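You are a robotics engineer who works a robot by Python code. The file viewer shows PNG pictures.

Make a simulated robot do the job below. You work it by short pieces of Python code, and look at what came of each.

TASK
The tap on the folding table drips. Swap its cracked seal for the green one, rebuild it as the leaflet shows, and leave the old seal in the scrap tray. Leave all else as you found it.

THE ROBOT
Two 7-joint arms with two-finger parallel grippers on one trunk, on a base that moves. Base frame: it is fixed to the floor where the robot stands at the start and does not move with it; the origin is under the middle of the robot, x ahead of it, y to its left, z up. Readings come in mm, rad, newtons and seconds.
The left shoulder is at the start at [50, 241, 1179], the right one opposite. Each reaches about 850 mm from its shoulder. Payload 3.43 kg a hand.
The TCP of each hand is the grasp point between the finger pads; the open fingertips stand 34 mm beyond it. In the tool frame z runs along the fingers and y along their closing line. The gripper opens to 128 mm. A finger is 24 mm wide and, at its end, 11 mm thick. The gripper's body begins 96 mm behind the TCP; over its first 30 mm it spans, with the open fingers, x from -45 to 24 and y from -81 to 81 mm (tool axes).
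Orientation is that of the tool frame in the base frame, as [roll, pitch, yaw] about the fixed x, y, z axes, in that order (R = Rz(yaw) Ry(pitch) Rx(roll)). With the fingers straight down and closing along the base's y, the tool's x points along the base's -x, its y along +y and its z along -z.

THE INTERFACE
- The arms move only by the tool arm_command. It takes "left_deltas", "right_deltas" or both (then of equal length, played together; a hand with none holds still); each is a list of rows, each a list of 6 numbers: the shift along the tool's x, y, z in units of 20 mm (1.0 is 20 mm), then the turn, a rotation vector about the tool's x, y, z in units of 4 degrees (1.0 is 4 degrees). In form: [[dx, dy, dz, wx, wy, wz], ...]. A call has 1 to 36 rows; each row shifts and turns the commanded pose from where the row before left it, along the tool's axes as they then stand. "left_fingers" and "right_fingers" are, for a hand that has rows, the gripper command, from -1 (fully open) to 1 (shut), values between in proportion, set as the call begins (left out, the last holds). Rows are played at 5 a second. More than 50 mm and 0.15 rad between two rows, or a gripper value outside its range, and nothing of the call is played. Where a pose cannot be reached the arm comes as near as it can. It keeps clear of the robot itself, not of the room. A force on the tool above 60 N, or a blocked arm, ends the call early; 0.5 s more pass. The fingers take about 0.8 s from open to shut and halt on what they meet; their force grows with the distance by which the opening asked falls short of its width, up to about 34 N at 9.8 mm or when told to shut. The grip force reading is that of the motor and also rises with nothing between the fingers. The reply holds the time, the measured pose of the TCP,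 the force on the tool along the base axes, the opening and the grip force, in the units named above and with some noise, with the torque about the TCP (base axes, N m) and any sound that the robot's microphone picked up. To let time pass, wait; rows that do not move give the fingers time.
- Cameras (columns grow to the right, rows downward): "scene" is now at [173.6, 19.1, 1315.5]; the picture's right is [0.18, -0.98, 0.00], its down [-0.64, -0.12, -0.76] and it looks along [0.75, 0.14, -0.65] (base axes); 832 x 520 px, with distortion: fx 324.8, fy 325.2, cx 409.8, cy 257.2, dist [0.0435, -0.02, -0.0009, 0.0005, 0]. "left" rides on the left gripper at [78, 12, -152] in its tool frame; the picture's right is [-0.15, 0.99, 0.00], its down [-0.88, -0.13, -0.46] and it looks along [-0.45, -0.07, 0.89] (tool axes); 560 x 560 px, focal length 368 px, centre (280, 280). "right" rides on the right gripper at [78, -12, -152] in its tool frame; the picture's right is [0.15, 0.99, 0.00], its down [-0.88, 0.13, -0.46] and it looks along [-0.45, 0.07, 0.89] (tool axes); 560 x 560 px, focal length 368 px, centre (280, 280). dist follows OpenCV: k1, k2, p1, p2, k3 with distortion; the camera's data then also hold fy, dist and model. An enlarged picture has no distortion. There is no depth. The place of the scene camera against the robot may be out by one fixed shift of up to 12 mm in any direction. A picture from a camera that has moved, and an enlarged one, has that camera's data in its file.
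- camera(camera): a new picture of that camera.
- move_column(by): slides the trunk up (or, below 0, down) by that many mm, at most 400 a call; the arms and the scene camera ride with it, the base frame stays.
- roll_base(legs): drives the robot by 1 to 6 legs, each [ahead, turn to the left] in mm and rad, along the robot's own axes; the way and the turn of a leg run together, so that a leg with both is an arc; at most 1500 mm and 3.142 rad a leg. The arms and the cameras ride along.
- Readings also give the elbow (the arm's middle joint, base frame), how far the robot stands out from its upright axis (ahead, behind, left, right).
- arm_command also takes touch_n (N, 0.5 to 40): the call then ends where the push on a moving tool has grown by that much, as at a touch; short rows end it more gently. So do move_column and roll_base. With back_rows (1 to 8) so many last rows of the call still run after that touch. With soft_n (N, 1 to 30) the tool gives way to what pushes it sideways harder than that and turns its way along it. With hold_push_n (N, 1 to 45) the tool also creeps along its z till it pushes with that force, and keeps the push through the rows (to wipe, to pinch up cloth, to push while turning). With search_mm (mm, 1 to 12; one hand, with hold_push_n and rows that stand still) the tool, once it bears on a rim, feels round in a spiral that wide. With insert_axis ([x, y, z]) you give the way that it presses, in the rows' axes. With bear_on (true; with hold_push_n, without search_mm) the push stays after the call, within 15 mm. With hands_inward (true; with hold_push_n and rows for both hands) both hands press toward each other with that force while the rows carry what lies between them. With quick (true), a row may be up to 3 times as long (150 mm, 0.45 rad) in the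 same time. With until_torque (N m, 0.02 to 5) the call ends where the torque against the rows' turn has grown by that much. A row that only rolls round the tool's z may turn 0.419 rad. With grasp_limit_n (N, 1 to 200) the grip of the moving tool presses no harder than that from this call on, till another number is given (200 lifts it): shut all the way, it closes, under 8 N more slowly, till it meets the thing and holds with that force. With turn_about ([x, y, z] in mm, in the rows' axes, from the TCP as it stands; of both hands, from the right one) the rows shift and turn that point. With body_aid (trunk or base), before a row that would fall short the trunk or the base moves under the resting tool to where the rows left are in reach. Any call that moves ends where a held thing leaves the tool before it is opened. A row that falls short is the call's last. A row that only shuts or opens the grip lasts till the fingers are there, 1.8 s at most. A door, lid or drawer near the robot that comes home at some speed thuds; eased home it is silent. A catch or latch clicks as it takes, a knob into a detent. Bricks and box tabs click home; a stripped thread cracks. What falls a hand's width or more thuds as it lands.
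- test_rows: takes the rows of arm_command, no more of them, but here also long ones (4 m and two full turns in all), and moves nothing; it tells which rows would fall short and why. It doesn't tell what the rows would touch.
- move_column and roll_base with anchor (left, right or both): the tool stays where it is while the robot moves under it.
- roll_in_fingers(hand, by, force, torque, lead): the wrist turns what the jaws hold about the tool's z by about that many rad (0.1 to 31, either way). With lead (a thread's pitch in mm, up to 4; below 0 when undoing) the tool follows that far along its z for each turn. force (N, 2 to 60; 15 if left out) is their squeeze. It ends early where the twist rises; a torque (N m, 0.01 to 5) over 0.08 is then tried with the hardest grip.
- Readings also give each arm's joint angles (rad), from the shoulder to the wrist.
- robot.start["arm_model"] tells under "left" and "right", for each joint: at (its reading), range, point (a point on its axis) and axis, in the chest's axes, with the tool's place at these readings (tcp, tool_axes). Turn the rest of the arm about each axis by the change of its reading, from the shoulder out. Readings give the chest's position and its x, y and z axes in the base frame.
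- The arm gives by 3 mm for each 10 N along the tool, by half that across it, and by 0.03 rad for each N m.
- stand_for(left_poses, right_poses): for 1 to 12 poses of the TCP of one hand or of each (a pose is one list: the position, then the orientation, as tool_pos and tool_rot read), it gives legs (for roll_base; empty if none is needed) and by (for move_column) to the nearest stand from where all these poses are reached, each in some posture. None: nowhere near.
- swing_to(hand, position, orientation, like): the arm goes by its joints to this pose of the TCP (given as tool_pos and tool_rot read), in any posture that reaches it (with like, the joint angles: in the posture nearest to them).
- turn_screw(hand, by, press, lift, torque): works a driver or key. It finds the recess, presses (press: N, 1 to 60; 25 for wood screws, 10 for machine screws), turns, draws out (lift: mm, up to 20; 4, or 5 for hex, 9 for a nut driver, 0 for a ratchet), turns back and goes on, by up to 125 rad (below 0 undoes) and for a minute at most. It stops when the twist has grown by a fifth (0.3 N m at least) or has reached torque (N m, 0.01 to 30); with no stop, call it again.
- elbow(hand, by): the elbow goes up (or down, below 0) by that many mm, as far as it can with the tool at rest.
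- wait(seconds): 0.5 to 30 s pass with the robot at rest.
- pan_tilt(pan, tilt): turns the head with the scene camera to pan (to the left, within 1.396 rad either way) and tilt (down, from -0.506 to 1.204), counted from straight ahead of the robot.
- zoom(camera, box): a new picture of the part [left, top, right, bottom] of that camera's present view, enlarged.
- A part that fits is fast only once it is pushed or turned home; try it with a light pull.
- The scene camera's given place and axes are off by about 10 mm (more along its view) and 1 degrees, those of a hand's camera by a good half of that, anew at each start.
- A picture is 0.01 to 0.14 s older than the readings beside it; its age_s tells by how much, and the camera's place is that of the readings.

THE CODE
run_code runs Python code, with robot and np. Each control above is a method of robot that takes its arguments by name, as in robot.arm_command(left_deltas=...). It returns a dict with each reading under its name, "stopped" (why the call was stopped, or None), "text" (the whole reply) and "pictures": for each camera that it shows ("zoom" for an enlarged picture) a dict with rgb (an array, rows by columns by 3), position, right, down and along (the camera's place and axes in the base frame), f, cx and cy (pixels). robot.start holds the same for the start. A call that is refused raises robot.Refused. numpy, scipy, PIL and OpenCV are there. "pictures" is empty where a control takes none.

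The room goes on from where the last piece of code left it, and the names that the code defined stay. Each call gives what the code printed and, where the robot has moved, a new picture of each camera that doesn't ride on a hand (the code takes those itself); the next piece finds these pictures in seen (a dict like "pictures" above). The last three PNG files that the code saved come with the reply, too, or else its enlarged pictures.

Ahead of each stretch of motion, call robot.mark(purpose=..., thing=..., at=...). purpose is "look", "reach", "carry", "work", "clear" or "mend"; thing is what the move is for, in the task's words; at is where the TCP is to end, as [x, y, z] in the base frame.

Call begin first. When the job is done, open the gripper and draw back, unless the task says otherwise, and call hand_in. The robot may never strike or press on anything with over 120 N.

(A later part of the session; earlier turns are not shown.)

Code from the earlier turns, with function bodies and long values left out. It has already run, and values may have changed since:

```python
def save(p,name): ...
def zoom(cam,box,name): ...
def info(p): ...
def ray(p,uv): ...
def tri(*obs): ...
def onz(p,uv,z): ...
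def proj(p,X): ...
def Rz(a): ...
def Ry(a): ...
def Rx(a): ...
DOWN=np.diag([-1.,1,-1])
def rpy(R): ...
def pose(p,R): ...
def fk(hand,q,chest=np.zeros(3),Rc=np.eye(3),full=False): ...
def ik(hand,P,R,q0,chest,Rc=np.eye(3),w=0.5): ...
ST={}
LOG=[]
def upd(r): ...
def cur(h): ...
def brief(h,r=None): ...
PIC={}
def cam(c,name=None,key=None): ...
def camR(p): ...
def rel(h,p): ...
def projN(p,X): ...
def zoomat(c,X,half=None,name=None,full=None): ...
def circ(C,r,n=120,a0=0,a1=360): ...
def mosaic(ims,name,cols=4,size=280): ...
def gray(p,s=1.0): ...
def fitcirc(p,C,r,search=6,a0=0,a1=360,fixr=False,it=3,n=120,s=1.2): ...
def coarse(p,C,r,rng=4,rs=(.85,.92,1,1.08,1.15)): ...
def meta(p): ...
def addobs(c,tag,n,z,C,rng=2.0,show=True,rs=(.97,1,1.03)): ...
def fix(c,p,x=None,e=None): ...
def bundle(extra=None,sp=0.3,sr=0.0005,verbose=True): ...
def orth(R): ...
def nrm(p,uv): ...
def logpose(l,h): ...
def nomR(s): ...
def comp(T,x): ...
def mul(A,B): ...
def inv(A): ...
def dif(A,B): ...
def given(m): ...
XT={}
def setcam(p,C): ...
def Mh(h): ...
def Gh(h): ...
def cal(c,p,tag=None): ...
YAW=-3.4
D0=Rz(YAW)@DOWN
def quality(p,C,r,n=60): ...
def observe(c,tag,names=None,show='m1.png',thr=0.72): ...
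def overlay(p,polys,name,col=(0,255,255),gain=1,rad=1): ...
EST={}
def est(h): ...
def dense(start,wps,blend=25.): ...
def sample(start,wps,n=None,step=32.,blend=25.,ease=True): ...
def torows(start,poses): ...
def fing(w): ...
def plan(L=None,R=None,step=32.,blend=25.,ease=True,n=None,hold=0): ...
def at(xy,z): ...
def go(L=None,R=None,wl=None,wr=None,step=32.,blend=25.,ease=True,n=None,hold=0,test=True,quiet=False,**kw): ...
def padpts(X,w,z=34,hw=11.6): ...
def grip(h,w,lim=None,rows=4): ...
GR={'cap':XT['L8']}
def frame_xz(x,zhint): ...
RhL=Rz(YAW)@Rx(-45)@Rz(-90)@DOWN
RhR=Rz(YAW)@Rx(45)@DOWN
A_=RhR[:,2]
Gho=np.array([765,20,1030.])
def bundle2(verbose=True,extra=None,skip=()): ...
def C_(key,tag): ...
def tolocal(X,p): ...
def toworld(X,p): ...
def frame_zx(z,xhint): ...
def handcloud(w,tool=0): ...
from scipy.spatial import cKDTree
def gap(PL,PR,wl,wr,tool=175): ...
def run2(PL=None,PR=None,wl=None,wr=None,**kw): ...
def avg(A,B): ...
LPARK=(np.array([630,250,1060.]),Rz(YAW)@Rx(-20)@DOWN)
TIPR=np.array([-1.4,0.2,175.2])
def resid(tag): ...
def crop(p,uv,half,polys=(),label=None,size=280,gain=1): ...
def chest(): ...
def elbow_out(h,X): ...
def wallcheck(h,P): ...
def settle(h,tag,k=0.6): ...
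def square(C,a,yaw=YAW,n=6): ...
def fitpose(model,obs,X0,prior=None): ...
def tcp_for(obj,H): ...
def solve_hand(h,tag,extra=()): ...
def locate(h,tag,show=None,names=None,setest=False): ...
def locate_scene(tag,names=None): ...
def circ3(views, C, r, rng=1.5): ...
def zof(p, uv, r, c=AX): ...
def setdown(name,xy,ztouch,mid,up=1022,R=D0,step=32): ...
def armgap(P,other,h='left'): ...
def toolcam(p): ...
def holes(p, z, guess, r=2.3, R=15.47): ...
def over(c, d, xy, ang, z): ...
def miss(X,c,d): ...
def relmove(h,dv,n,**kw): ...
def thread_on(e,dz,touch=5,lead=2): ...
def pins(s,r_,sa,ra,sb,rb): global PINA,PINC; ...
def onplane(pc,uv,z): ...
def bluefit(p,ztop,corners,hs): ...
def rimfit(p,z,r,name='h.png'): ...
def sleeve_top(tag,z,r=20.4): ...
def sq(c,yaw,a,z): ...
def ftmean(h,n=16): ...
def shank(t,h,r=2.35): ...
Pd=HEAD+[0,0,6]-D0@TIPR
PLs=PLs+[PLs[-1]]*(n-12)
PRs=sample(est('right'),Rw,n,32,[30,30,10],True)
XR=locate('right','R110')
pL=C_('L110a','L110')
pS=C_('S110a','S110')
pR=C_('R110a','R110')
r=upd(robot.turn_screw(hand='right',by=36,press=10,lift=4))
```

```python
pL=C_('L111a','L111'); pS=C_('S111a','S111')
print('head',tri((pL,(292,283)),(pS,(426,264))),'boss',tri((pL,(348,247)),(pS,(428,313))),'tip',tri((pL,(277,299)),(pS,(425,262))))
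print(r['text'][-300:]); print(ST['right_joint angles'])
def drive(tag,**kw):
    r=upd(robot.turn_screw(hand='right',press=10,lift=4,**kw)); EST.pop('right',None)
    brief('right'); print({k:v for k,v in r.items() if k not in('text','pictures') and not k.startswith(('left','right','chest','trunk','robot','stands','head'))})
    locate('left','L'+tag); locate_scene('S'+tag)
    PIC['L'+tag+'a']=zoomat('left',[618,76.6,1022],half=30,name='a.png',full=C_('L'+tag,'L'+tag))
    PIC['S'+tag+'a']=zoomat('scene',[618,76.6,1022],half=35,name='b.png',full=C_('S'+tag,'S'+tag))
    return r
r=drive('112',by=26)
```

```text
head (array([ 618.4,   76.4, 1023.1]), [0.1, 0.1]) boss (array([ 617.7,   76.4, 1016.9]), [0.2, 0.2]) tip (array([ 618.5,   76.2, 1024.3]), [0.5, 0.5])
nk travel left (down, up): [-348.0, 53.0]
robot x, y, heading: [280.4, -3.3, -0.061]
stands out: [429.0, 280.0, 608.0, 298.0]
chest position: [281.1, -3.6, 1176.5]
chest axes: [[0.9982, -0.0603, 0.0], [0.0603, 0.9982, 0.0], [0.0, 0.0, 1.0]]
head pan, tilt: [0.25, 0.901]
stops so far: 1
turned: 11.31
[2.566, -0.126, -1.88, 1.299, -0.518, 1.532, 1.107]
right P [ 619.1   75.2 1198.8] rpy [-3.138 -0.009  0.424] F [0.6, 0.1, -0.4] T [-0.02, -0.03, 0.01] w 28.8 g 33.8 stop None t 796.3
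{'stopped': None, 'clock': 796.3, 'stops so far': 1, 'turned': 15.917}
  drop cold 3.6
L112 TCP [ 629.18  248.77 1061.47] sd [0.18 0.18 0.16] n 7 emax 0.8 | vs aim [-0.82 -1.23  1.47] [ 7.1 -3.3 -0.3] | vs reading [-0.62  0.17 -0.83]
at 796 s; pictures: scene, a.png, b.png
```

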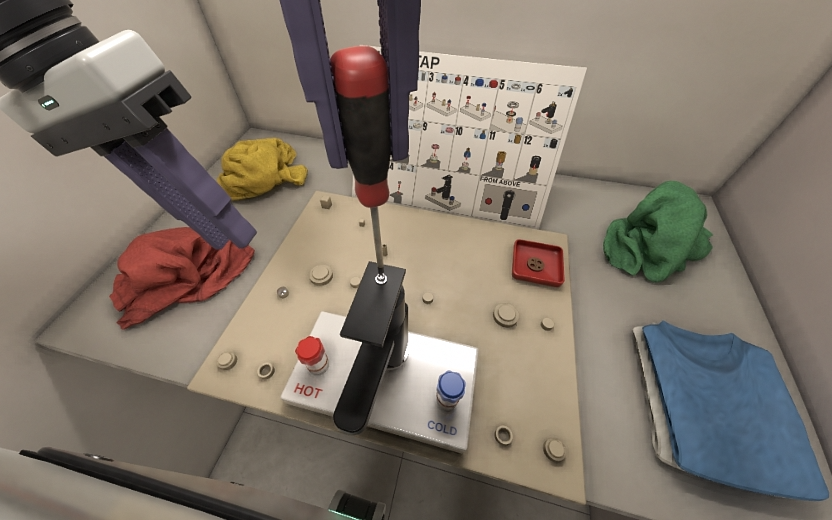

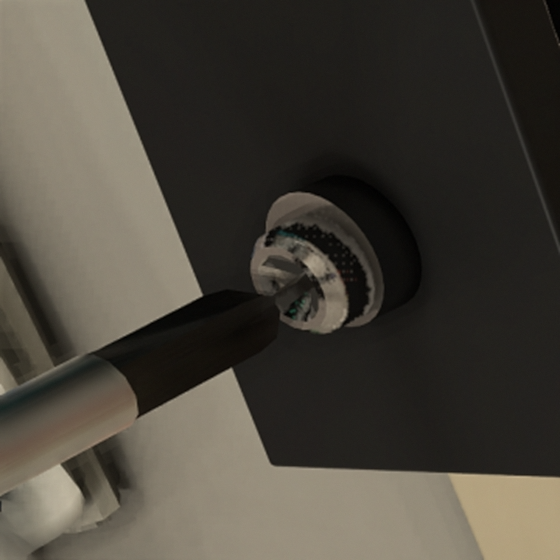

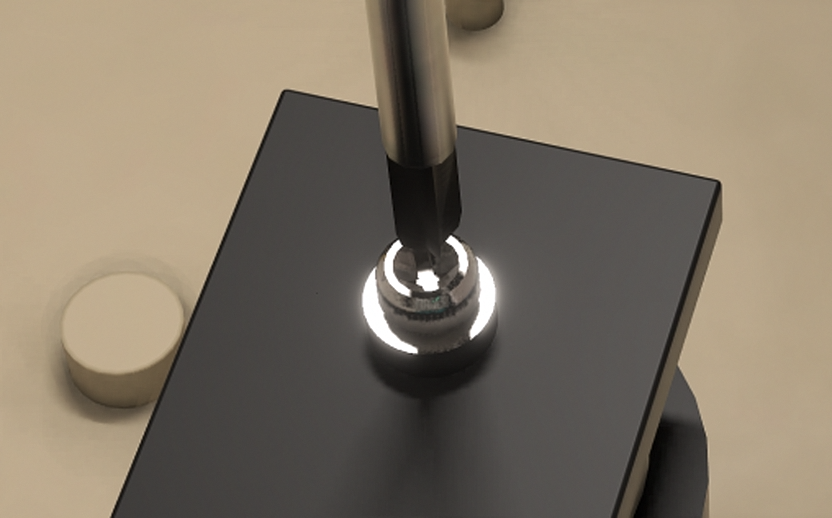

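```python
pL=C_('L112a','L112'); pS=C_('S112a','S112')
print('head',tri((pL,(287,283)),(pS,(426,264))),'boss',tri((pL,(325,259)),(pS,(429,302))))
r=drive('113',by=14)
```

```text
head (array([ 618.3,   76.5, 1021.6]), [0.2, 0.2]) boss (array([ 617.8,   76.3, 1017.2]), [0.2, 0.2])
right P [ 618.6   75.5 1194.3] rpy [-3.142 -0.007  1.001] F [0.2, -1.2, -0.1] T [-0.04, 0.01, 0.01] w 28.8 g 33.4 stop the twist has grown t 817.0
{'stopped': 'the twist has grown', 'clock': 817.0, 'stops so far': 1, 'turned': 5.725}
L113 TCP [ 629.21  248.85 1061.13] sd [0.17 0.18 0.16] n 7 emax 0.9 | vs aim [-0.79 -1.15  1.13] [ 7.2 -2.9 -0.2] | vs reading [-0.49  0.05 -0.97]
at 817 s; pictures: scene, a.png, b.png
```

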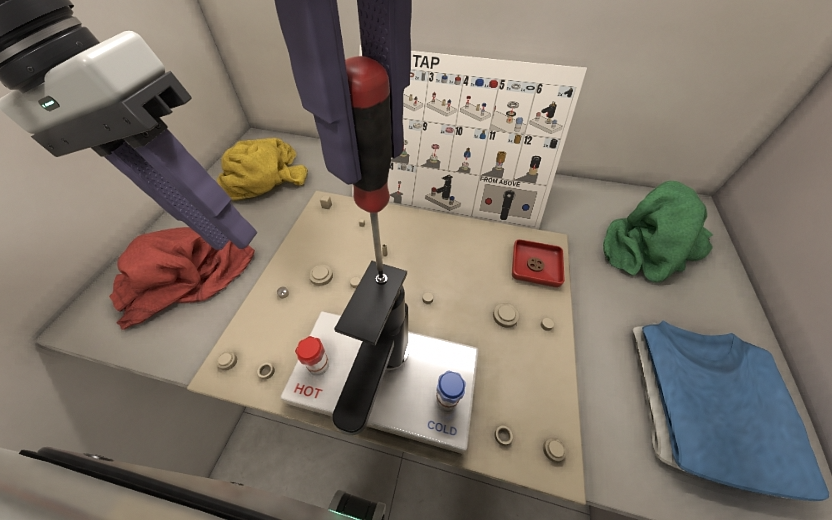

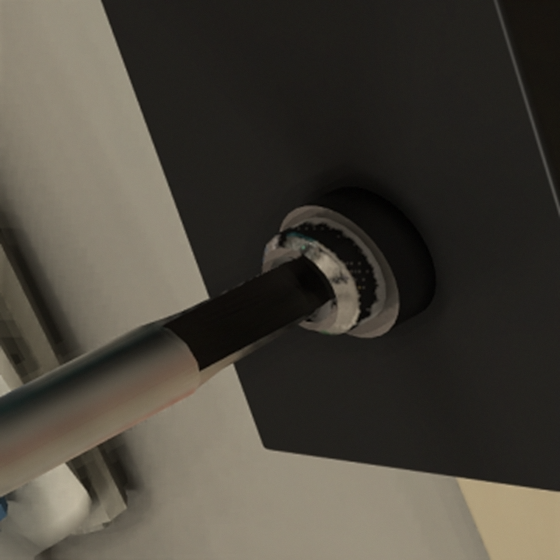

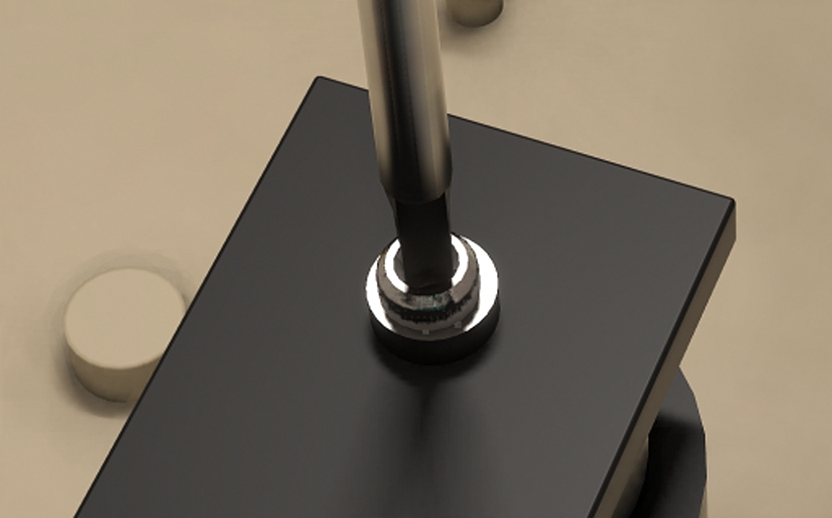

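```python
pL=C_('L113a','L113'); pS=C_('S113a','S113'); pSf=C_('S113','S113')
print('head',tri((pL,(298,281)),(pS,(427,263))),'boss',tri((pL,(338,271)),(pS,(432,289))))
PIC['S113b']=zoomat('scene',[580,80,990],half=130,name='a.png',full=pSf)
for nm,(a,b) in {'113':((317,76),(735,200)),'112':((285,90),(720,182))}.items():
    p=C_('S'+nm+'a','S'+nm); A=onz(p,a,1013.1); B=onz(p,b,1013.1); print(nm,A,B,np.degrees(np.arctan2(A[1]-B[1],A[0]-B[0]))-90)
print([k for k in PIC if k.startswith('S2') or k.startswith('S3')][:12])
save(PIC['S2a'],'b.png'); save(PIC['S3'],'c.png')
```

```text
head (array([ 618.4,   76.5, 1021. ]), [0.3, 0.3]) boss (array([ 618.9,   76.3, 1016.9]), [0.1, 0.1])
113 [ 642.6   93.4 1013.1] [ 635.9   52.4 1013.1] -9.280935304657305
112 [ 640.7   96.  1013.1] [ 637.9   54.4 1013.1] -3.850638823910842
['S2', 'S2a', 'S2d', 'S3', 'S3d', 'S20', 'S20a', 'S21', 'S21a', 'S22', 'S22p', 'S23']
at 817 s; pictures: a.png, b.png, c.png
```

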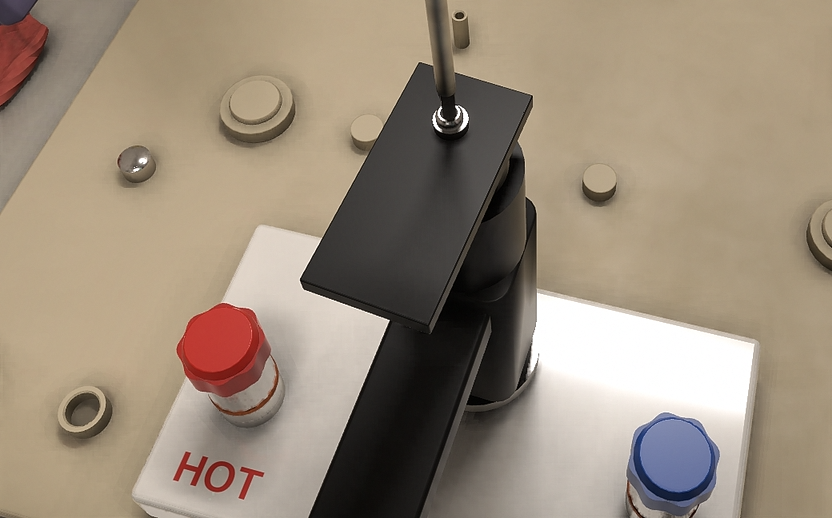

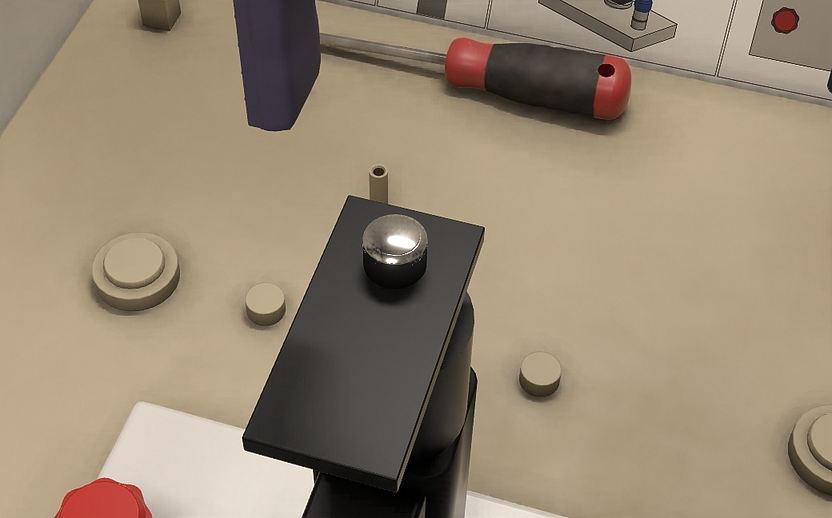

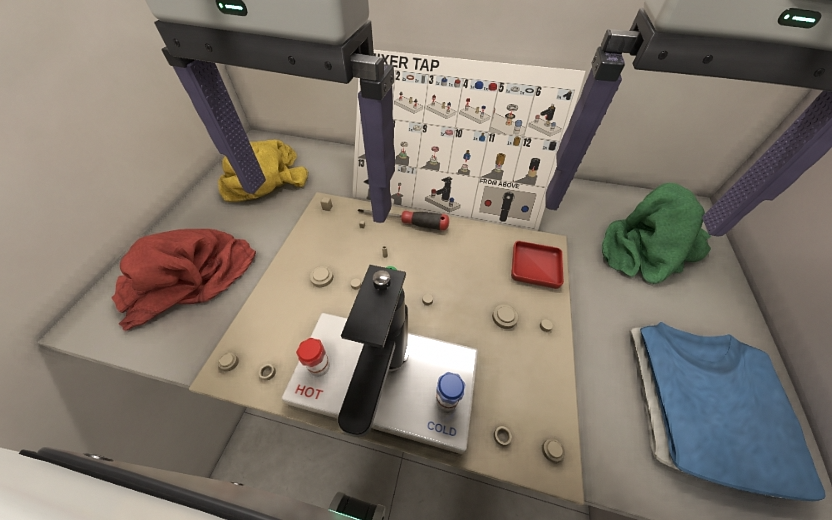

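```python
np.set_printoptions(suppress=True,precision=3)
for k in('hoL','hoR','driver','cap'): print(k,GR[k][0],np.degrees(rpy(GR[k][1])))
for k in('PhL','RhL','PhR','RhR','Gho','A_','Rpick'): print(k,globals().get(k))
for i,l in enumerate(LOG[:24]): print(i,l['clock'],l['left_tool_pos'],l['left_tool_rot'],l['left_gripper_width'],'|',l['right_tool_pos'],l['right_tool_rot'],l['right_gripper_width'],l['right_joint angles'],l['right_elbow'],l['chest position'][2])
print(ST['right_joint angles'],ST['left_joint angles'])
```

```text
hoL [ 766.501   35.251 1047.224] [-179.565   45.095   86.72 ]
hoR [ 761.515  -18.757 1069.367] [134.371  -0.149 176.98 ]
driver [923.657 104.392 827.367] [179.247   4.353  85.939]
cap [700.238 290.674 826.366] [179.844  -0.035 176.573]
PhL [ 766.027   37.294 1047.324]
RhL [[ 0.042  0.998 -0.042]
 [ 0.706 -0.059 -0.706]
 [-0.707 -0.    -0.707]]
PhR None
RhR [[-0.998  0.042  0.042]
 [ 0.059  0.706  0.706]
 [ 0.     0.707 -0.707]]
Gho [ 765.   20. 1030.]
A_ [ 0.042  0.706 -0.707]
Rpick [[ 0.068  0.998  0.015]
 [ 0.995 -0.067 -0.076]
 [-0.075  0.02  -0.997]]
0 0.0 [399.3, 279.8, 1124.6] [3.141, -0.001, -3.14] 127.9 | [424.0, -121.7, 1114.1] [-3.139, 0.0, 3.141] 127.9 [1.742, 0.522, -1.23, 1.721, -1.346, 1.962, -1.871] [323.6, -377.6, 1234.0] 1178.1
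1 4.8 [372.3, 175.9, 1111.4] [3.141, 0.0, 3.098] 127.9 | [424.1, -121.7, 1114.0] [-3.139, 0.0, 3.141] 127.9 [1.74, 0.525, -1.237, 1.726, -1.347, 1.957, -1.871] [322.1, -377.9, 1234.8] 1181.2
2 6.9 [614.0, 171.7, 1112.9] [3.142, -0.002, 3.088] 127.9 | [663.9, -124.5, 1114.7] [3.141, -0.001, 3.133] 127.9 [1.74, 0.524, -1.236, 1.726, -1.346, 1.957, -1.871] [562.0, -384.4, 1232.1] 1180.2
3 8.1 [614.3, 171.8, 1113.1] [3.142, -0.002, 3.088] 127.9 | [664.2, -124.6, 1114.8] [3.141, -0.001, 3.133] 127.9 [1.74, 0.525, -1.236, 1.726, -1.346, 1.957, -1.871] [563.1, -382.4, 1237.5] 1180.3
4 8.6 [614.3, 171.8, 1113.1] [3.142, -0.002, 3.088] 127.9 | [664.2, -124.6, 1114.8] [3.141, -0.001, 3.133] 127.9 [1.74, 0.525, -1.236, 1.726, -1.346, 1.957, -1.871] [563.1, -382.4, 1237.5] 1180.3
5 9.1 [614.3, 171.8, 1113.1] [3.142, -0.002, 3.088] 127.9 | [664.2, -124.6, 1114.8] [3.141, -0.001, 3.133] 127.9 [1.74, 0.525, -1.236, 1.726, -1.346, 1.957, -1.871] [563.1, -382.4, 1237.5] 1180.3
6 10.4 [662.0, 150.4, 1112.2] [3.14, 0.004, 3.035] 127.9 | [694.4, -150.1, 1114.6] [-3.141, 0.0, 3.081] 127.9 [1.74, 0.525, -1.236, 1.726, -1.346, 1.957, -1.871] [581.3, -399.2, 1232.5] 1181.4
7 11.9 [619.5, 76.6, 1072.3] [3.139, 0.001, 3.083] 33.9 | [694.9, -150.1, 1114.4] [-3.141, 0.0, 3.081] 127.9 [1.74, 0.525, -1.237, 1.726, -1.346, 1.957, -1.871] [581.3, -399.2, 1232.5] 1182.4
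8 13.1 [617.8, 76.9, 1045.8] [-3.138, 0.003, 3.085] 33.9 | [694.8, -150.2, 1114.6] [-3.141, 0.0, 3.081] 127.9 [1.74, 0.525, -1.236, 1.726, -1.346, 1.957, -1.871] [581.3, -399.2, 1232.5] 1182.5
9 14.0 [617.6, 76.3, 1047.1] [-3.137, 0.008, 3.083] 17.2 | [694.9, -150.3, 1114.4] [-3.141, 0.0, 3.081] 127.9 [1.74, 0.525, -1.236, 1.726, -1.346, 1.957, -1.871] [581.3, -399.2, 1232.5] 1182.4
10 15.5 [618.9, 74.2, 1051.9] [-3.142, 0.003, 3.083] 17.2 | [694.9, -150.1, 1114.5] [-3.141, 0.0, 3.081] 127.9 [1.74, 0.525, -1.236, 1.726, -1.346, 1.957, -1.871] [581.3, -399.2, 1232.5] 1182.4
11 19.0 [700.9, 290.4, 835.9] [3.139, -0.002, 3.082] 17.2 | [696.9, -149.7, 1115.6] [-3.141, 0.0, 3.081] 127.9 [1.738, 0.525, -1.237, 1.728, -1.347, 1.955, -1.871] [580.4, -401.7, 1236.0] 1181.9
12 20.8 [701.2, 291.1, 826.3] [3.137, -0.002, 3.082] 17.2 | [696.8, -149.7, 1115.6] [-3.141, 0.0, 3.081] 127.9 [1.738, 0.525, -1.237, 1.728, -1.347, 1.955, -1.871] [580.4, -401.7, 1236.0] 1181.9
13 21.6 [700.5, 292.2, 826.4] [3.137, 0.0, 3.082] 42.4 | [696.8, -149.7, 1115.7] [-3.141, 0.0, 3.081] 127.9 [1.738, 0.525, -1.237, 1.728, -1.347, 1.955, -1.871] [580.4, -401.7, 1236.0] 1181.9
14 25.7 [921.6, 102.9, 880.5] [3.113, 0.052, 1.498] 42.4 | [696.8, -149.6, 1115.7] [-3.141, 0.0, 3.081] 127.9 [1.733, 0.527, -1.239, 1.731, -1.351, 1.95, -1.871] [580.5, -402.4, 1234.2] 1184.6
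15 27.3 [924.5, 103.9, 827.7] [3.127, 0.078, 1.5] 42.4 | [696.8, -149.6, 1115.7] [-3.141, 0.0, 3.081] 127.9 [1.733, 0.527, -1.239, 1.731, -1.351, 1.95, -1.871] [580.5, -402.4, 1234.2] 1184.6
16 28.3 [924.5, 104.1, 827.4] [3.127, 0.078, 1.5] 27.1 | [696.9, -149.7, 1115.7] [-3.141, 0.0, 3.081] 127.9 [1.733, 0.527, -1.239, 1.731, -1.351, 1.95, -1.871] [580.5, -402.4, 1234.2] 1184.6
17 31.4 [764.8, 35.0, 1046.8] [-3.136, 0.786, 1.515] 27.1 | [760.1, -77.1, 1126.9] [2.354, 0.003, 3.079] 55.7 [1.478, 0.675, -1.084, 1.635, -1.176, 1.346, -2.159] [558.4, -441.6, 1167.0] 1184.0
18 33.1 [765.3, 34.5, 1046.9] [-3.136, 0.786, 1.515] 27.1 | [761.5, -18.9, 1069.5] [2.343, -0.002, 3.087] 55.7 [1.386, 0.564, -1.157, 1.651, -1.297, 1.203, -2.128] [573.8, -412.5, 1142.3] 1184.0
19 33.9 [766.6, 35.7, 1047.8] [-3.136, 0.788, 1.512] 27.1 | [761.6, -19.4, 1069.6] [2.344, -0.002, 3.087] 28.8 [1.386, 0.565, -1.157, 1.651, -1.297, 1.204, -2.126] [573.7, -411.9, 1143.1] 1184.0
20 34.4 [766.7, 35.8, 1047.7] [-3.136, 0.788, 1.512] 50.2 | [761.7, -19.2, 1069.9] [2.344, -0.002, 3.087] 28.8 [1.388, 0.564, -1.157, 1.649, -1.297, 1.206, -2.126] [572.0, -415.1, 1142.8] 1184.0
21 39.0 [631.1, 250.5, 1061.3] [-2.794, 0.001, 3.077] 50.2 | [617.5, 76.9, 1218.8] [3.139, 0.001, 3.083] 28.8 [2.222, -0.11, -1.417, 1.253, -0.965, 1.815, -1.653] [563.5, -208.5, 1370.8] 1182.7
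22 40.1 [631.1, 250.6, 1061.1] [-2.794, 0.001, 3.077] 50.2 | [617.4, 76.1, 1201.7] [3.141, 0.003, 3.083] 28.8 [2.196, -0.096, -1.429, 1.309, -0.981, 1.778, -1.628] [563.9, -212.2, 1363.5] 1182.7
23 106.5 [630.9, 250.7, 1061.4] [-2.794, 0.001, 3.077] 50.2 | [617.8, 75.5, 1200.6] [-3.136, -0.009, -2.362] 28.8 [1.986, -0.162, -1.169, 1.293, -1.234, 1.988, -2.372] [593.5, -190.1, 1310.2] 1182.5
[2.494, -0.11, -1.808, 1.309, -0.602, 1.55, 0.23] [1.665, 1.4, -1.278, 2.169, 2.04, -1.621, 0.852]
at 817 s; pictures: none, as the robot has not moved
```

```python
EST['left']=avg(XT['L113'],LPARK); XR0=cur('right'); EST['right']=XR0
hoR=(GR['hoR'][0],RhR); hoL=(np.array([766.0,36.0,1047.3]),RhL)
Rw=[(XR0[0]+[0,0,26],XR0[1]),(np.array([680,40,1220.]),Rz(-58)@DOWN),(np.array([742,-5,1165.]),Rz(YAW)@Rx(20)@DOWN),hoR]
preL=(hoL[0]-85*RhL[:,2],RhL)
Rmid=orth(LPARK[1]+RhL)
Lw=[(np.array([715,225,1115.]),Rmid),(hoL[0]-125*RhL[:,2],RhL),preL]
nR=22
PRs=sample(est('right'),Rw,nR,32,[10,40,40],True)
PLs=sample(est('left'),Lw+[hoL],23,32,[50,25,5],True)
PLs=[est('left')]*4+PLs; PRs=PRs+[PRs[-1]]*(len(PLs)-nR)
print(len(PLs)); print(gap(PLs,PRs,52,29)); print([wallcheck('right',[X]) for X in PRs],wallcheck('left',PLs))
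print(np.c_[np.array([toworld(X,TIPR) for X in PRs]).round(0),np.array([X[0] for X in PLs]).round(0)])
a=dict(left_deltas=torows(est('left'),PLs),right_deltas=torows(est('right'),PRs))
print(np.linalg.norm(np.array(a['right_deltas'])[:,3:],axis=1).max(),np.linalg.norm(np.array(a['left_deltas'])[:,3:],axis=1).max())
print(robot.test_rows(**a)['text'])
```

```text
27
[93, 96, 100, 106, 115, 114, 110, 103, 97, 96, 101, 116, 133, 134, 126, 117, 107, 97, 90, 87, 68, 43, 20, 15, 15, 15, 16]
[276, 279, 279, 277, 276, 274, 272, 271, 270, 267, 255, 236, 217, 200, 184, 170, 147, 115, 92, 78, 70, 66, 66, 66, 66, 66, 66] 71
[[ 619.   75. 1026.  630.  249. 1061.]
 [ 619.   75. 1038.  630.  249. 1061.]
 [ 623.   73. 1045.  630.  249. 1061.]
 [ 629.   69. 1045.  630.  249. 1061.]
 [ 636.   65. 1045.  632.  249. 1062.]
 [ 645.   60. 1045.  635.  248. 1064.]
 [ 653.   55. 1045.  641.  246. 1068.]
 [ 661.   50. 1045.  650.  244. 1073.]
 [ 670.   45. 1045.  661.  241. 1080.]
 [ 679.   41. 1044.  672.  237. 1088.]
 [ 690.   40. 1039.  685.  234. 1096.]
 [ 703.   42. 1032.  697.  230. 1103.]
 [ 715.   45. 1025.  708.  225. 1110.]
 [ 725.   48. 1018.  718.  216. 1115.]
 [ 733.   50. 1012.  727.  204. 1119.]
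 [ 741.   53. 1006.  735.  190. 1122.]
 [ 749.   61.  994.  743.  176. 1125.]
 [ 756.   77.  975.  750.  161. 1128.]
 [ 762.   90.  961.  758.  147. 1131.]
 [ 766.   98.  953.  766.  133. 1134.]
 [ 769.  102.  948.  770.  111. 1122.]
 [ 770.  105.  946.  769.   90. 1101.]
 [ 770.  105.  946.  768.   71. 1082.]
 [ 770.  105.  946.  767.   56. 1068.]
 [ 770.  105.  946.  767.   46. 1057.]
 [ 770.  105.  946.  766.   40. 1051.]
 [ 770.  105.  946.  766.   36. 1047.]]
2.1615649834852775 1.635117166588495
every row is in reach
at 817 s; pictures: scene
```

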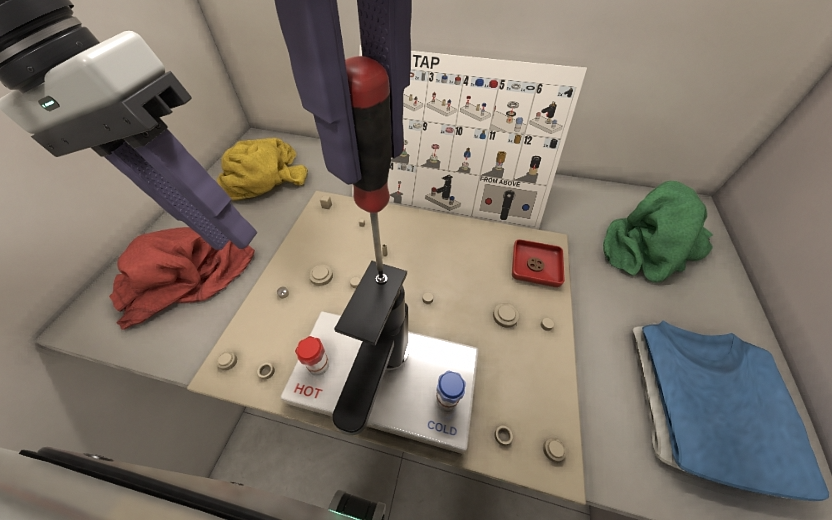

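```python
nR=24
PRs=sample(est('right'),Rw,nR,32,[10,40,40],True)
PLs=sample(est('left'),Lw+[hoL],24,32,[50,25,5],True)
PLs=[est('left')]*6+PLs; PRs=PRs+[PRs[-1]]*(len(PLs)-nR)
print(gap(PLs,PRs,52,29))
robot.mark(purpose='carry',thing='screwdriver',at=[761.5,-18.8,1069.4])
r=run2(PL=PLs,PR=PRs,wl=52)
print(ST['right_elbow'])
XL=locate('left','L114'); locate_scene('S114'); XR=locate('right','R114')
PIC['L114a']=zoomat('left',Gho,half=110,name='a.png',full=C_('L114','L114'))
PIC['S114a']=zoomat('scene',Gho,half=100,name='b.png',full=C_('S114','S114'))
PIC['S114t']=zoomat('scene',[618,76,1018],half=35,name='c.png',full=C_('S114','S114'))
```

```text
[93, 96, 99, 104, 111, 117, 118, 115, 110, 106, 103, 105, 114, 130, 137, 141, 133, 125, 114, 106, 99, 95, 88, 64, 37, 18, 15, 15, 15, 16]
left P [ 766.7   35.2 1048.6] rpy [-3.135  0.783  1.522] F [-0.4, 0.6, -1.0] T [-0.02, -0.01, -0.02] w 52.1 g 0.0 stop None t 823.3
right P [ 760.8  -16.4 1068.7] rpy [2.353 0.003 3.084] F [0.2, -1.0, -1.9] T [-0.03, 0.01, -0.02] w 28.8 g 33.9 stop None t 823.3
[575.6, -418.6, 1191.1]
L114 TCP [ 766.12   34.93 1048.18] sd [0.27 0.31 0.39] n 2 emax 0.4 | vs aim [ 0.12 -1.07  0.88] [2.3 6.2 3.1] | vs reading [-0.58 -0.27 -0.42]
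R114 TCP [ 761.33  -15.68 1068.18] sd [0.24 0.25 0.3 ] n 3 emax 0.7 | vs aim [-0.18  3.08 -1.19] [ 3.1 -2.6  3. ] | vs reading [ 0.53  0.72 -0.52]
at 823 s; pictures: scene, a.png, b.png, c.png
```

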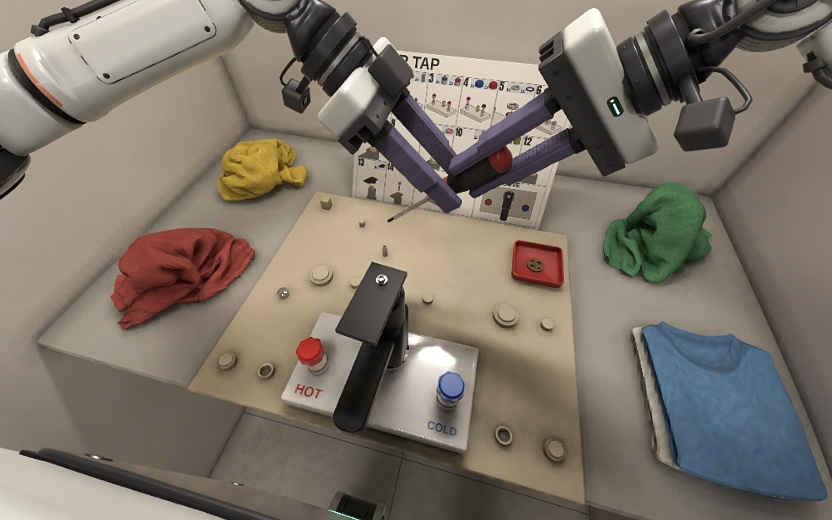

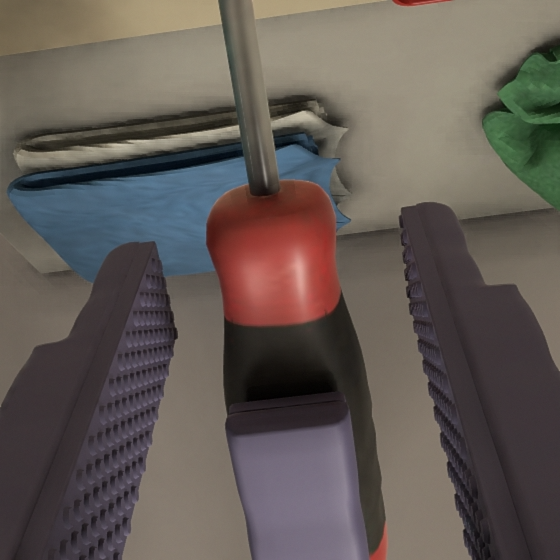

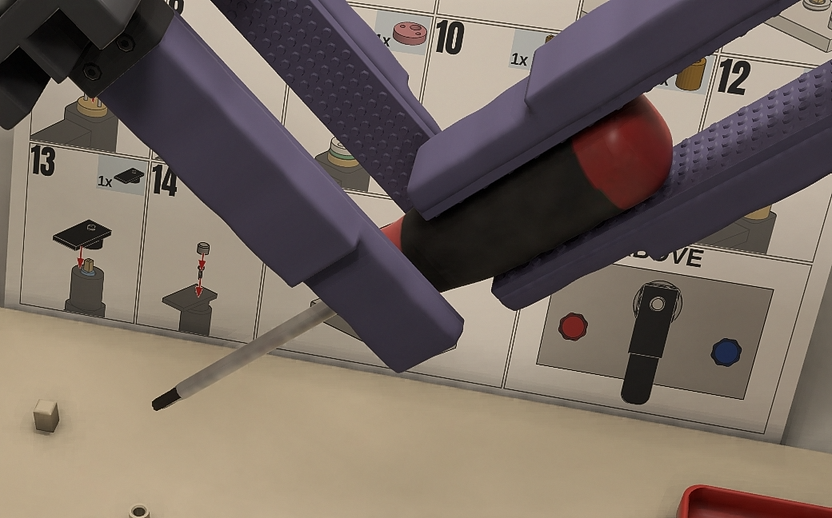

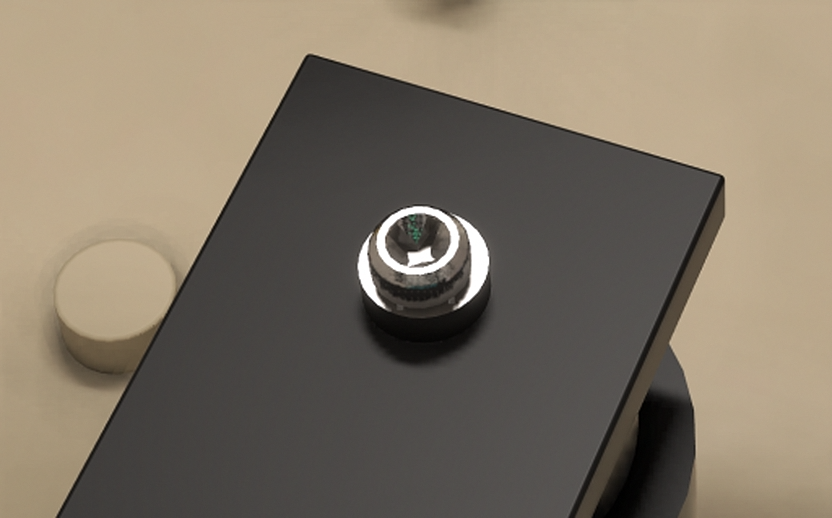

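```python
PIC['L114b']=robot.camera(camera='left')['pictures']['left']
grip('left',0,rows=1); brief('right')
if 22<ST['left_gripper_width']<31:
    grip('right',56,rows=1); brief('left')
XL=locate('left','L115'); locate_scene('S115')
PIC['L115a']=zoomat('left',Gho,half=140,name='a.png',full=C_('L115','L115'))
PIC['S115a']=zoomat('scene',Gho,half=100,name='b.png',full=C_('S115','S115'))
```

```text
left P [ 766.3   35.4 1048.6] rpy [-3.138  0.782  1.518] F [-0.2, -0.1, 0.2] T [-0.01, 0.0, 0.02] w 28.3 g 34.1 stop None t 824.3
right P [ 760.9  -16.4 1068.7] rpy [2.354 0.002 3.083] F [1.4, -0.3, -0.1] T [-0.03, -0.03, -0.06] w 28.8 g 34.2 stop None t 824.3
right P [ 760.9  -16.3 1068.8] rpy [2.354 0.003 3.083] F [-0.4, 0.6, -0.9] T [0.0, -0.01, 0.0] w 55.7 g 0.0 stop None t 825.3
left P [ 766.5   35.5 1048.3] rpy [-3.138  0.782  1.518] F [-0.2, 0.3, 0.5] T [0.01, -0.02, 0.01] w 28.3 g 34.0 stop None t 825.3
L115 TCP [ 766.24   34.95 1047.73] sd [0.28 0.31 0.39] n 2 emax 0.6 | vs aim [ 0.24 -1.05  0.43] [3.1 2.8 3.1] | vs reading [-0.26 -0.55 -0.57]
at 825 s; pictures: scene, a.png, b.png
```

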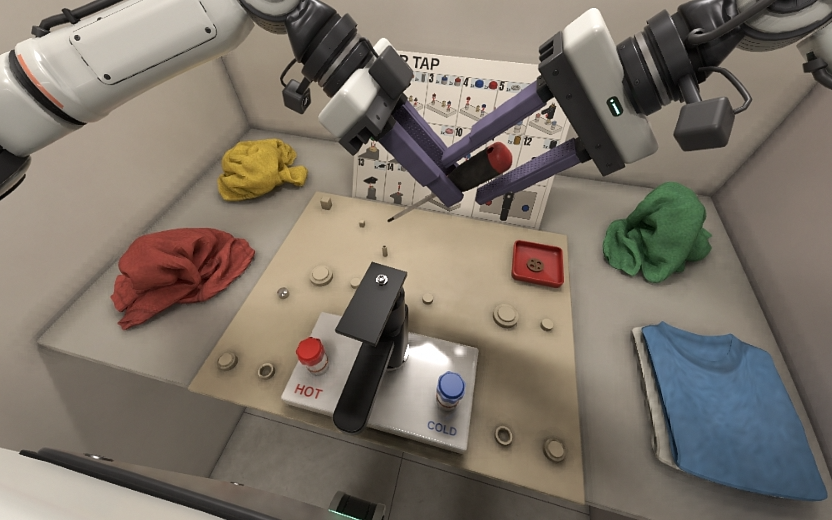

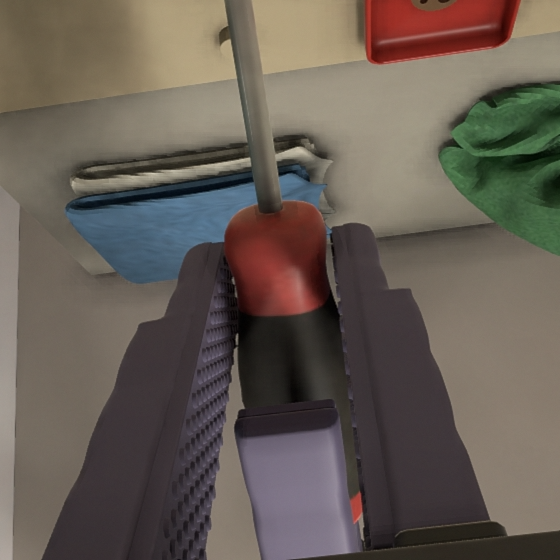

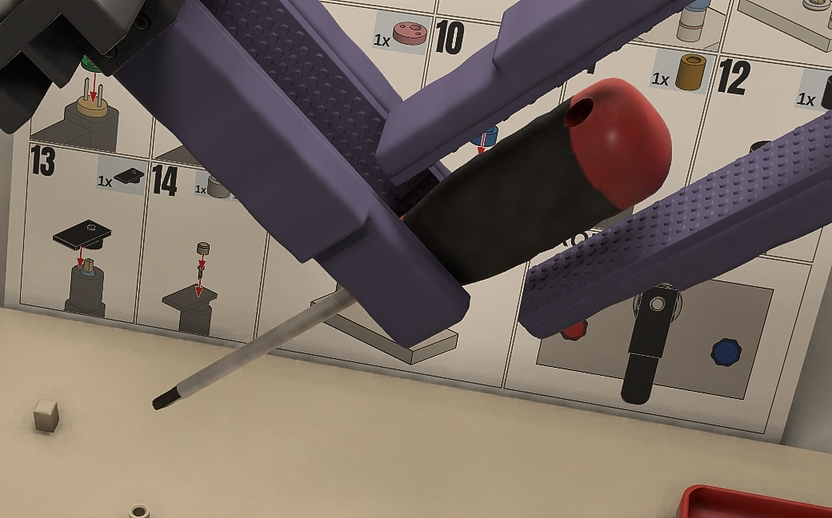

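```python
XL=XT['L115']; XRr=XT['R114']
pL=C_('L115','L115'); pS=C_('S115a','S115'); pLa=C_('L115a','L115')
save(PIC['L115'],'a.png')
tipW=toworld(XRr,TIPR); endW=toworld(XRr,[0,0,TIPR[2]-206])
print(tipW,projN(pS,tipW),projN(pL,tipW),projN(pS,endW))
tL=tolocal(XL,tipW); eL=tolocal(XL,endW); aL=(tL-eL)/np.linalg.norm(tL-eL); print(tL,eL,aL)
T0=np.array([933,222.9,797.7]); E0=np.array([918,17,813.]); a0=(T0-E0)/np.linalg.norm(T0-E0)
print('orig in hand',tolocal(GR['driver'],T0),tolocal(GR['driver'],E0),tolocal(GR['driver'],[926,120.6,805.5]))
def frame(a,y):
    y=y-a*(a@y); y/=np.linalg.norm(y); return np.c_[a,y,np.cross(a,y)]
y0=np.cross([0,0,-1.],a0); y0/=np.linalg.norm(y0)
Rlay=frame(a0,y0)@frame(aL,np.array([0,1.,0])).T
Play=T0-Rlay@tL; print(Play,np.degrees(rpy(Rlay)),'fingertips z',[toworld((Play,Rlay),[x,0,34])[2] for x in(-12,12)])
EST['left']=avg(XL,hoL); EST['right']=avg(XRr,hoR)
Lw=[(est('left')[0]+A_*42,RhL),(np.array([850,92,955.]),orth(RhL+Rlay)),(Play+[-2,0,60],Rlay),(Play+[0,0,9],Rlay)]
PLs=sample(est('left'),Lw,18,32,[15,40,25],True)
RREST=(hoR[0]-A_*80,RhR)
PRs=sample(est('right'),[RREST],6,32,25,True); PRs=PRs+[PRs[-1]]*12
print(gap(PLs,PRs,28,56)); print(wallcheck('right',PRs),wallcheck('left',PLs))
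hc=handcloud(56)
print([round(float(cKDTree(hc@R[1].T+R[0]).query(np.linspace(toworld(L,eL),toworld(L,tL),30))[0].min())) for L,R in zip(PLs,PRs)])
print(np.c_[np.array([toworld(X,tL) for X in PLs]).round(0),np.array([toworld(X,eL) for X in PLs]).round(0)])
print(robot.test_rows(left_deltas=torows(est('left'),PLs),right_deltas=torows(est('right'),PRs))['text'])
```

```text
[770.042 108.457 944.842] [[153.378 407.644]] [[224.625 -21.691]] [[660.481 120.879]]
[124.732  -0.036  21.08 ] [-81.261  -2.237  21.348] [ 1.     0.011 -0.001]
orig in hand [120.781   0.656  20.569] [-86.23    0.271  20.978] [17.946  0.918 20.578]
[925.443 100.34  828.1  ] [-179.955    4.313   86.447] fingertips z [np.float64(795.0991090591972), np.float64(793.2942831745556)]
[13, 13, 13, 9, 6, 21, 37, 55, 72, 63, 57, 59, 59, 60, 63, 64, 64, 64]
37 150
[29, 29, 29, 48, 73, 96, 114, 135, 156, 178, 201, 225, 249, 271, 288, 299, 305, 308]
[[ 770.  112.  942.  760.  -34. 1087.]
 [ 771.  117.  936.  760.  -29. 1082.]
 [ 771.  126.  927.  761.  -19. 1072.]
 [ 776.  140.  915.  765.   -8. 1058.]
 [ 791.  152.  907.  780.   -4. 1040.]
 [ 808.  164.  900.  796.   -1. 1022.]
 [ 824.  175.  894.  811.    2. 1005.]
 [ 840.  186.  889.  827.    5.  987.]
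 [ 856.  195.  883.  843.    8.  968.]
 [ 872.  203.  877.  858.   10.  948.]
 [ 888.  209.  872.  874.   12.  928.]
 [ 904.  215.  867.  889.   14.  908.]
 [ 919.  220.  861.  904.   16.  888.]
 [ 929.  222.  848.  914.   18.  866.]
 [ 932.  223.  832.  917.   18.  847.]
 [ 933.  223.  818.  918.   18.  834.]
 [ 933.  223.  811.  918.   18.  826.]
 [ 933.  223.  807.  918.   18.  822.]]
every row is in reach
at 825 s; pictures: scene, a.png
```

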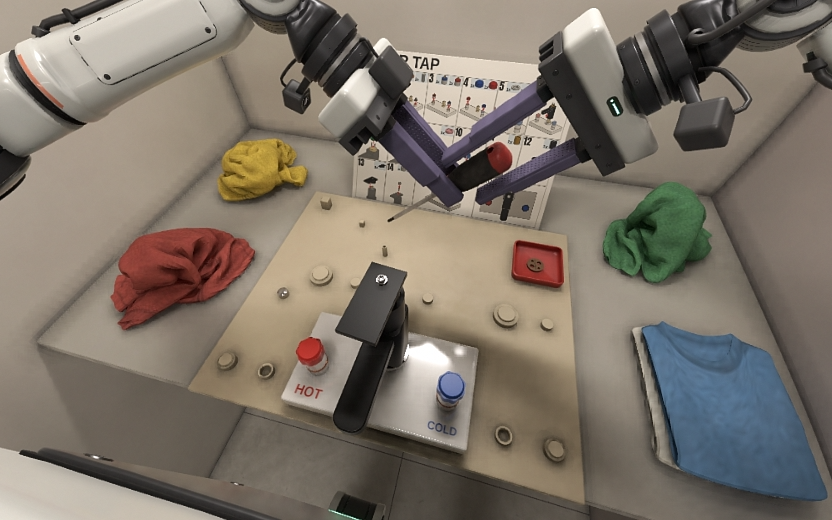

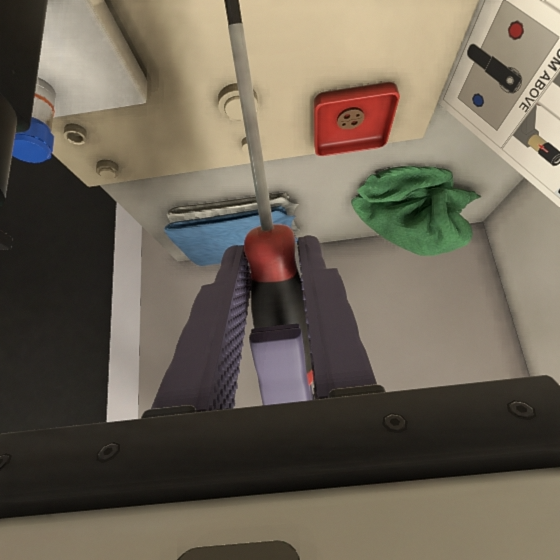

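```python
g=gap(PLs,PRs,28,56,tool=0); print(g)
assert min(g)>=10
robot.mark(purpose='carry',thing='screwdriver',at=[round(float(v),1) for v in Play])
r=run2(PL=PLs,PR=PRs)
print(ST['right_elbow'])
XL=settle('left','L116'); locate_scene('S116')
print('tip',toworld(XL,tL),'end',toworld(XL,eL))
PIC['S116a']=zoomat('scene',[925,110,810],half=75,name='b.png',full=C_('S116','S116')); save(PIC['L116'],'a.png')
```

```text
[17, 42, 72, 106, 121, 128, 130, 133, 137, 137, 132, 129, 131, 140, 152, 161, 164, 165]
left P [925.2  99.2 838.3] rpy [3.141 0.078 1.506] F [0.3, -0.2, -0.9] T [-0.04, 0.02, 0.04] w 28.3 g 33.8 stop None t 829.4
right P [ 759.7  -74.  1125.5] rpy [2.355 0.002 3.082] F [-0.3, -0.2, -0.4] T [0.01, -0.03, 0.04] w 55.7 g 0.1 stop None t 829.4
[550.7, -449.0, 1209.1]
L116 TCP [925.53  99.36 838.36] sd [0.43 0.44 0.43] n 0 emax 0.0 | vs aim [ 0.09 -0.98  1.26] [-2.7 -0.6 -3.4] | vs reading [0.33 0.16 0.06]
tip [933.519 221.815 807.637] end [917.888  17.01  823.404]
at 829 s; pictures: scene, b.png, a.png
```

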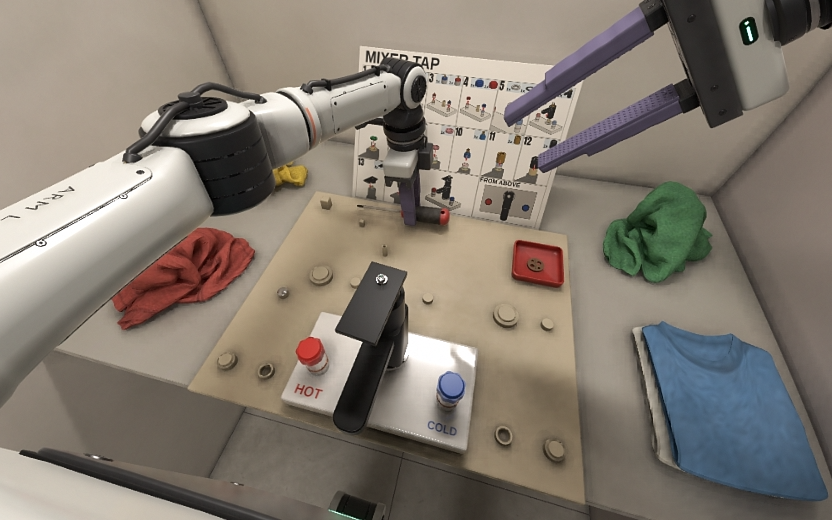

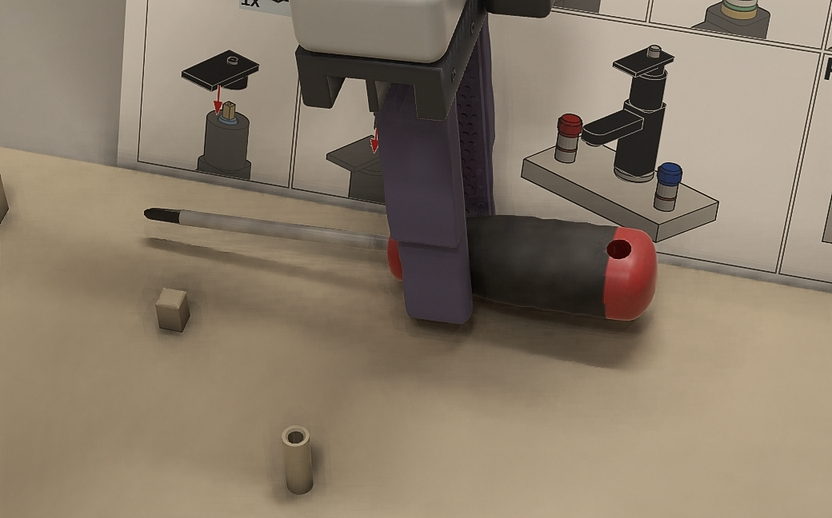

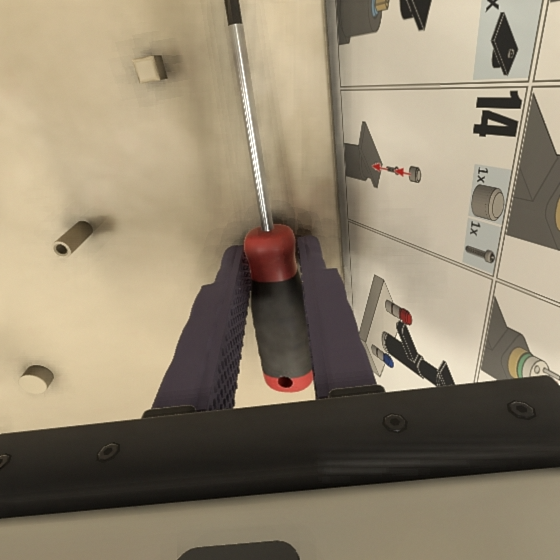

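```python
relmove('left',[0,0.3,-13.5],6,touch_n=2.5)
X=cur('left'); print('tip',toworld(X,tL),'end',toworld(X,eL))
PIC['S117a']=zoomat('scene',[925,110,810],half=75,name='b.png',full=C_('S116','S116'))
```

```text
left P [924.1 101.3 826.7] rpy [3.139 0.078 1.506] F [0.0, 0.0, 0.5] T [0.03, -0.01, 0.02] w 28.3 g 34.3 stop stopped in row 6 (left hand): the force on the tool changed by as much as was asked; the commanded pose now lies on the row's line, as far along as the tool got t 831.3
tip [932.064 223.751 795.965] end [916.57   18.937 811.743]
at 831 s; pictures: scene, b.png
```

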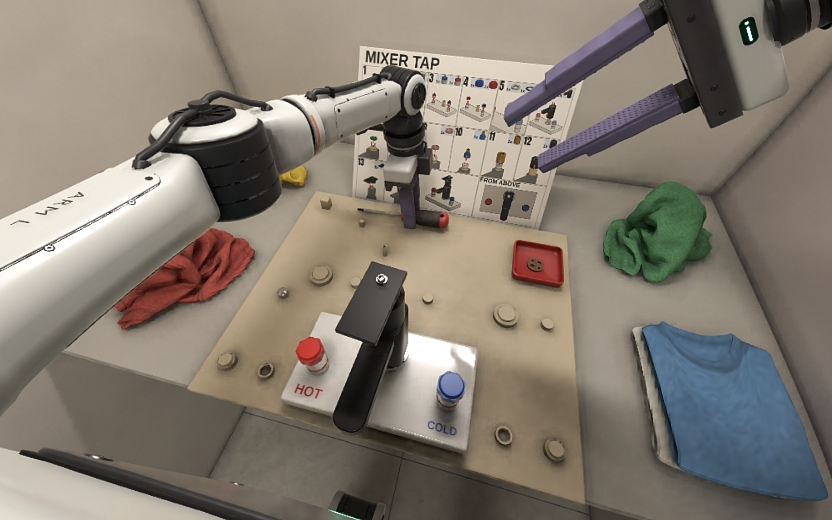

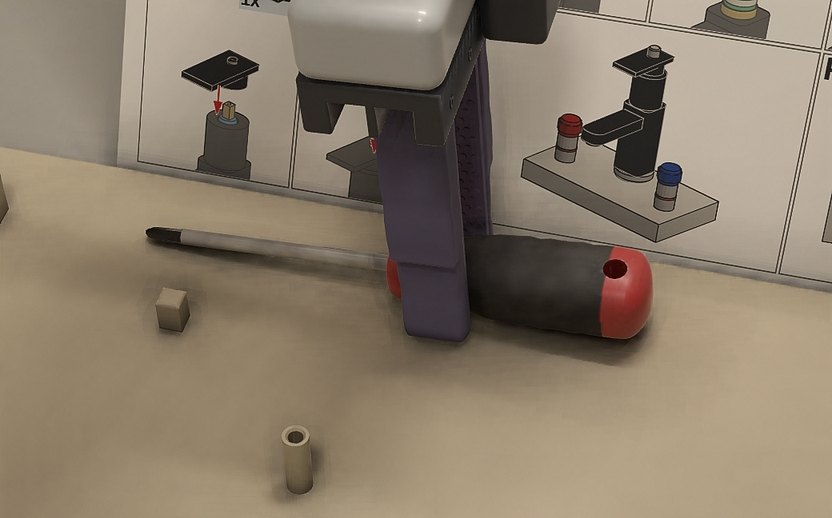

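```python
robot.mark(purpose='clear',thing='screwdriver',at=[921,103,885])
grip('left',42,rows=1)
E_=est('left'); CAP=np.array([700.3,290.7])
robot.mark(purpose='reach',thing='cap',at=[700.3,290.7,829.3])
go(L=[(E_[0]+[-1,1,58],E_[1]),(np.array([880,135,905.]),E_[1]),(np.array([715,280,895.]),D0),(at(CAP,846),D0)],blend=[14,30,22])
X=settle('left','L118'); locate_scene('S118')
PIC['L118a']=zoomat('left',[*CAP,800],half=46,name='a.png',full=C_('L118','L118'))
PIC['S118a']=zoomat('scene',[*CAP,800],half=35,name='b.png',full=C_('S118','S118'))
PIC['S118d']=zoomat('scene',[925,110,810],half=75,name='c.png',full=C_('S118','S118'))
```

```text
left P [924.  101.3 826.7] rpy [3.141 0.078 1.506] F [0.1, 0.3, 0.5] T [0.01, 0.01, -0.01] w 42.5 g 0.1 stop None t 832.1
left P [700.6 288.6 846.7] rpy [3.141 0.004 3.085] F [0.4, 0.0, 0.0] T [-0.01, 0.0, -0.03] w 42.5 g 0.2 stop None t 837.4
L118 TCP [699.95 288.77 845.83] sd [0.25 0.23 0.33] n 1 emax 0.3 | vs aim [-0.35 -1.93 -0.17] [ 0.3 -2.5  3. ] | vs reading [-0.65  0.17 -0.87]
at 837 s; pictures: scene, a.png, b.png, c.png
```

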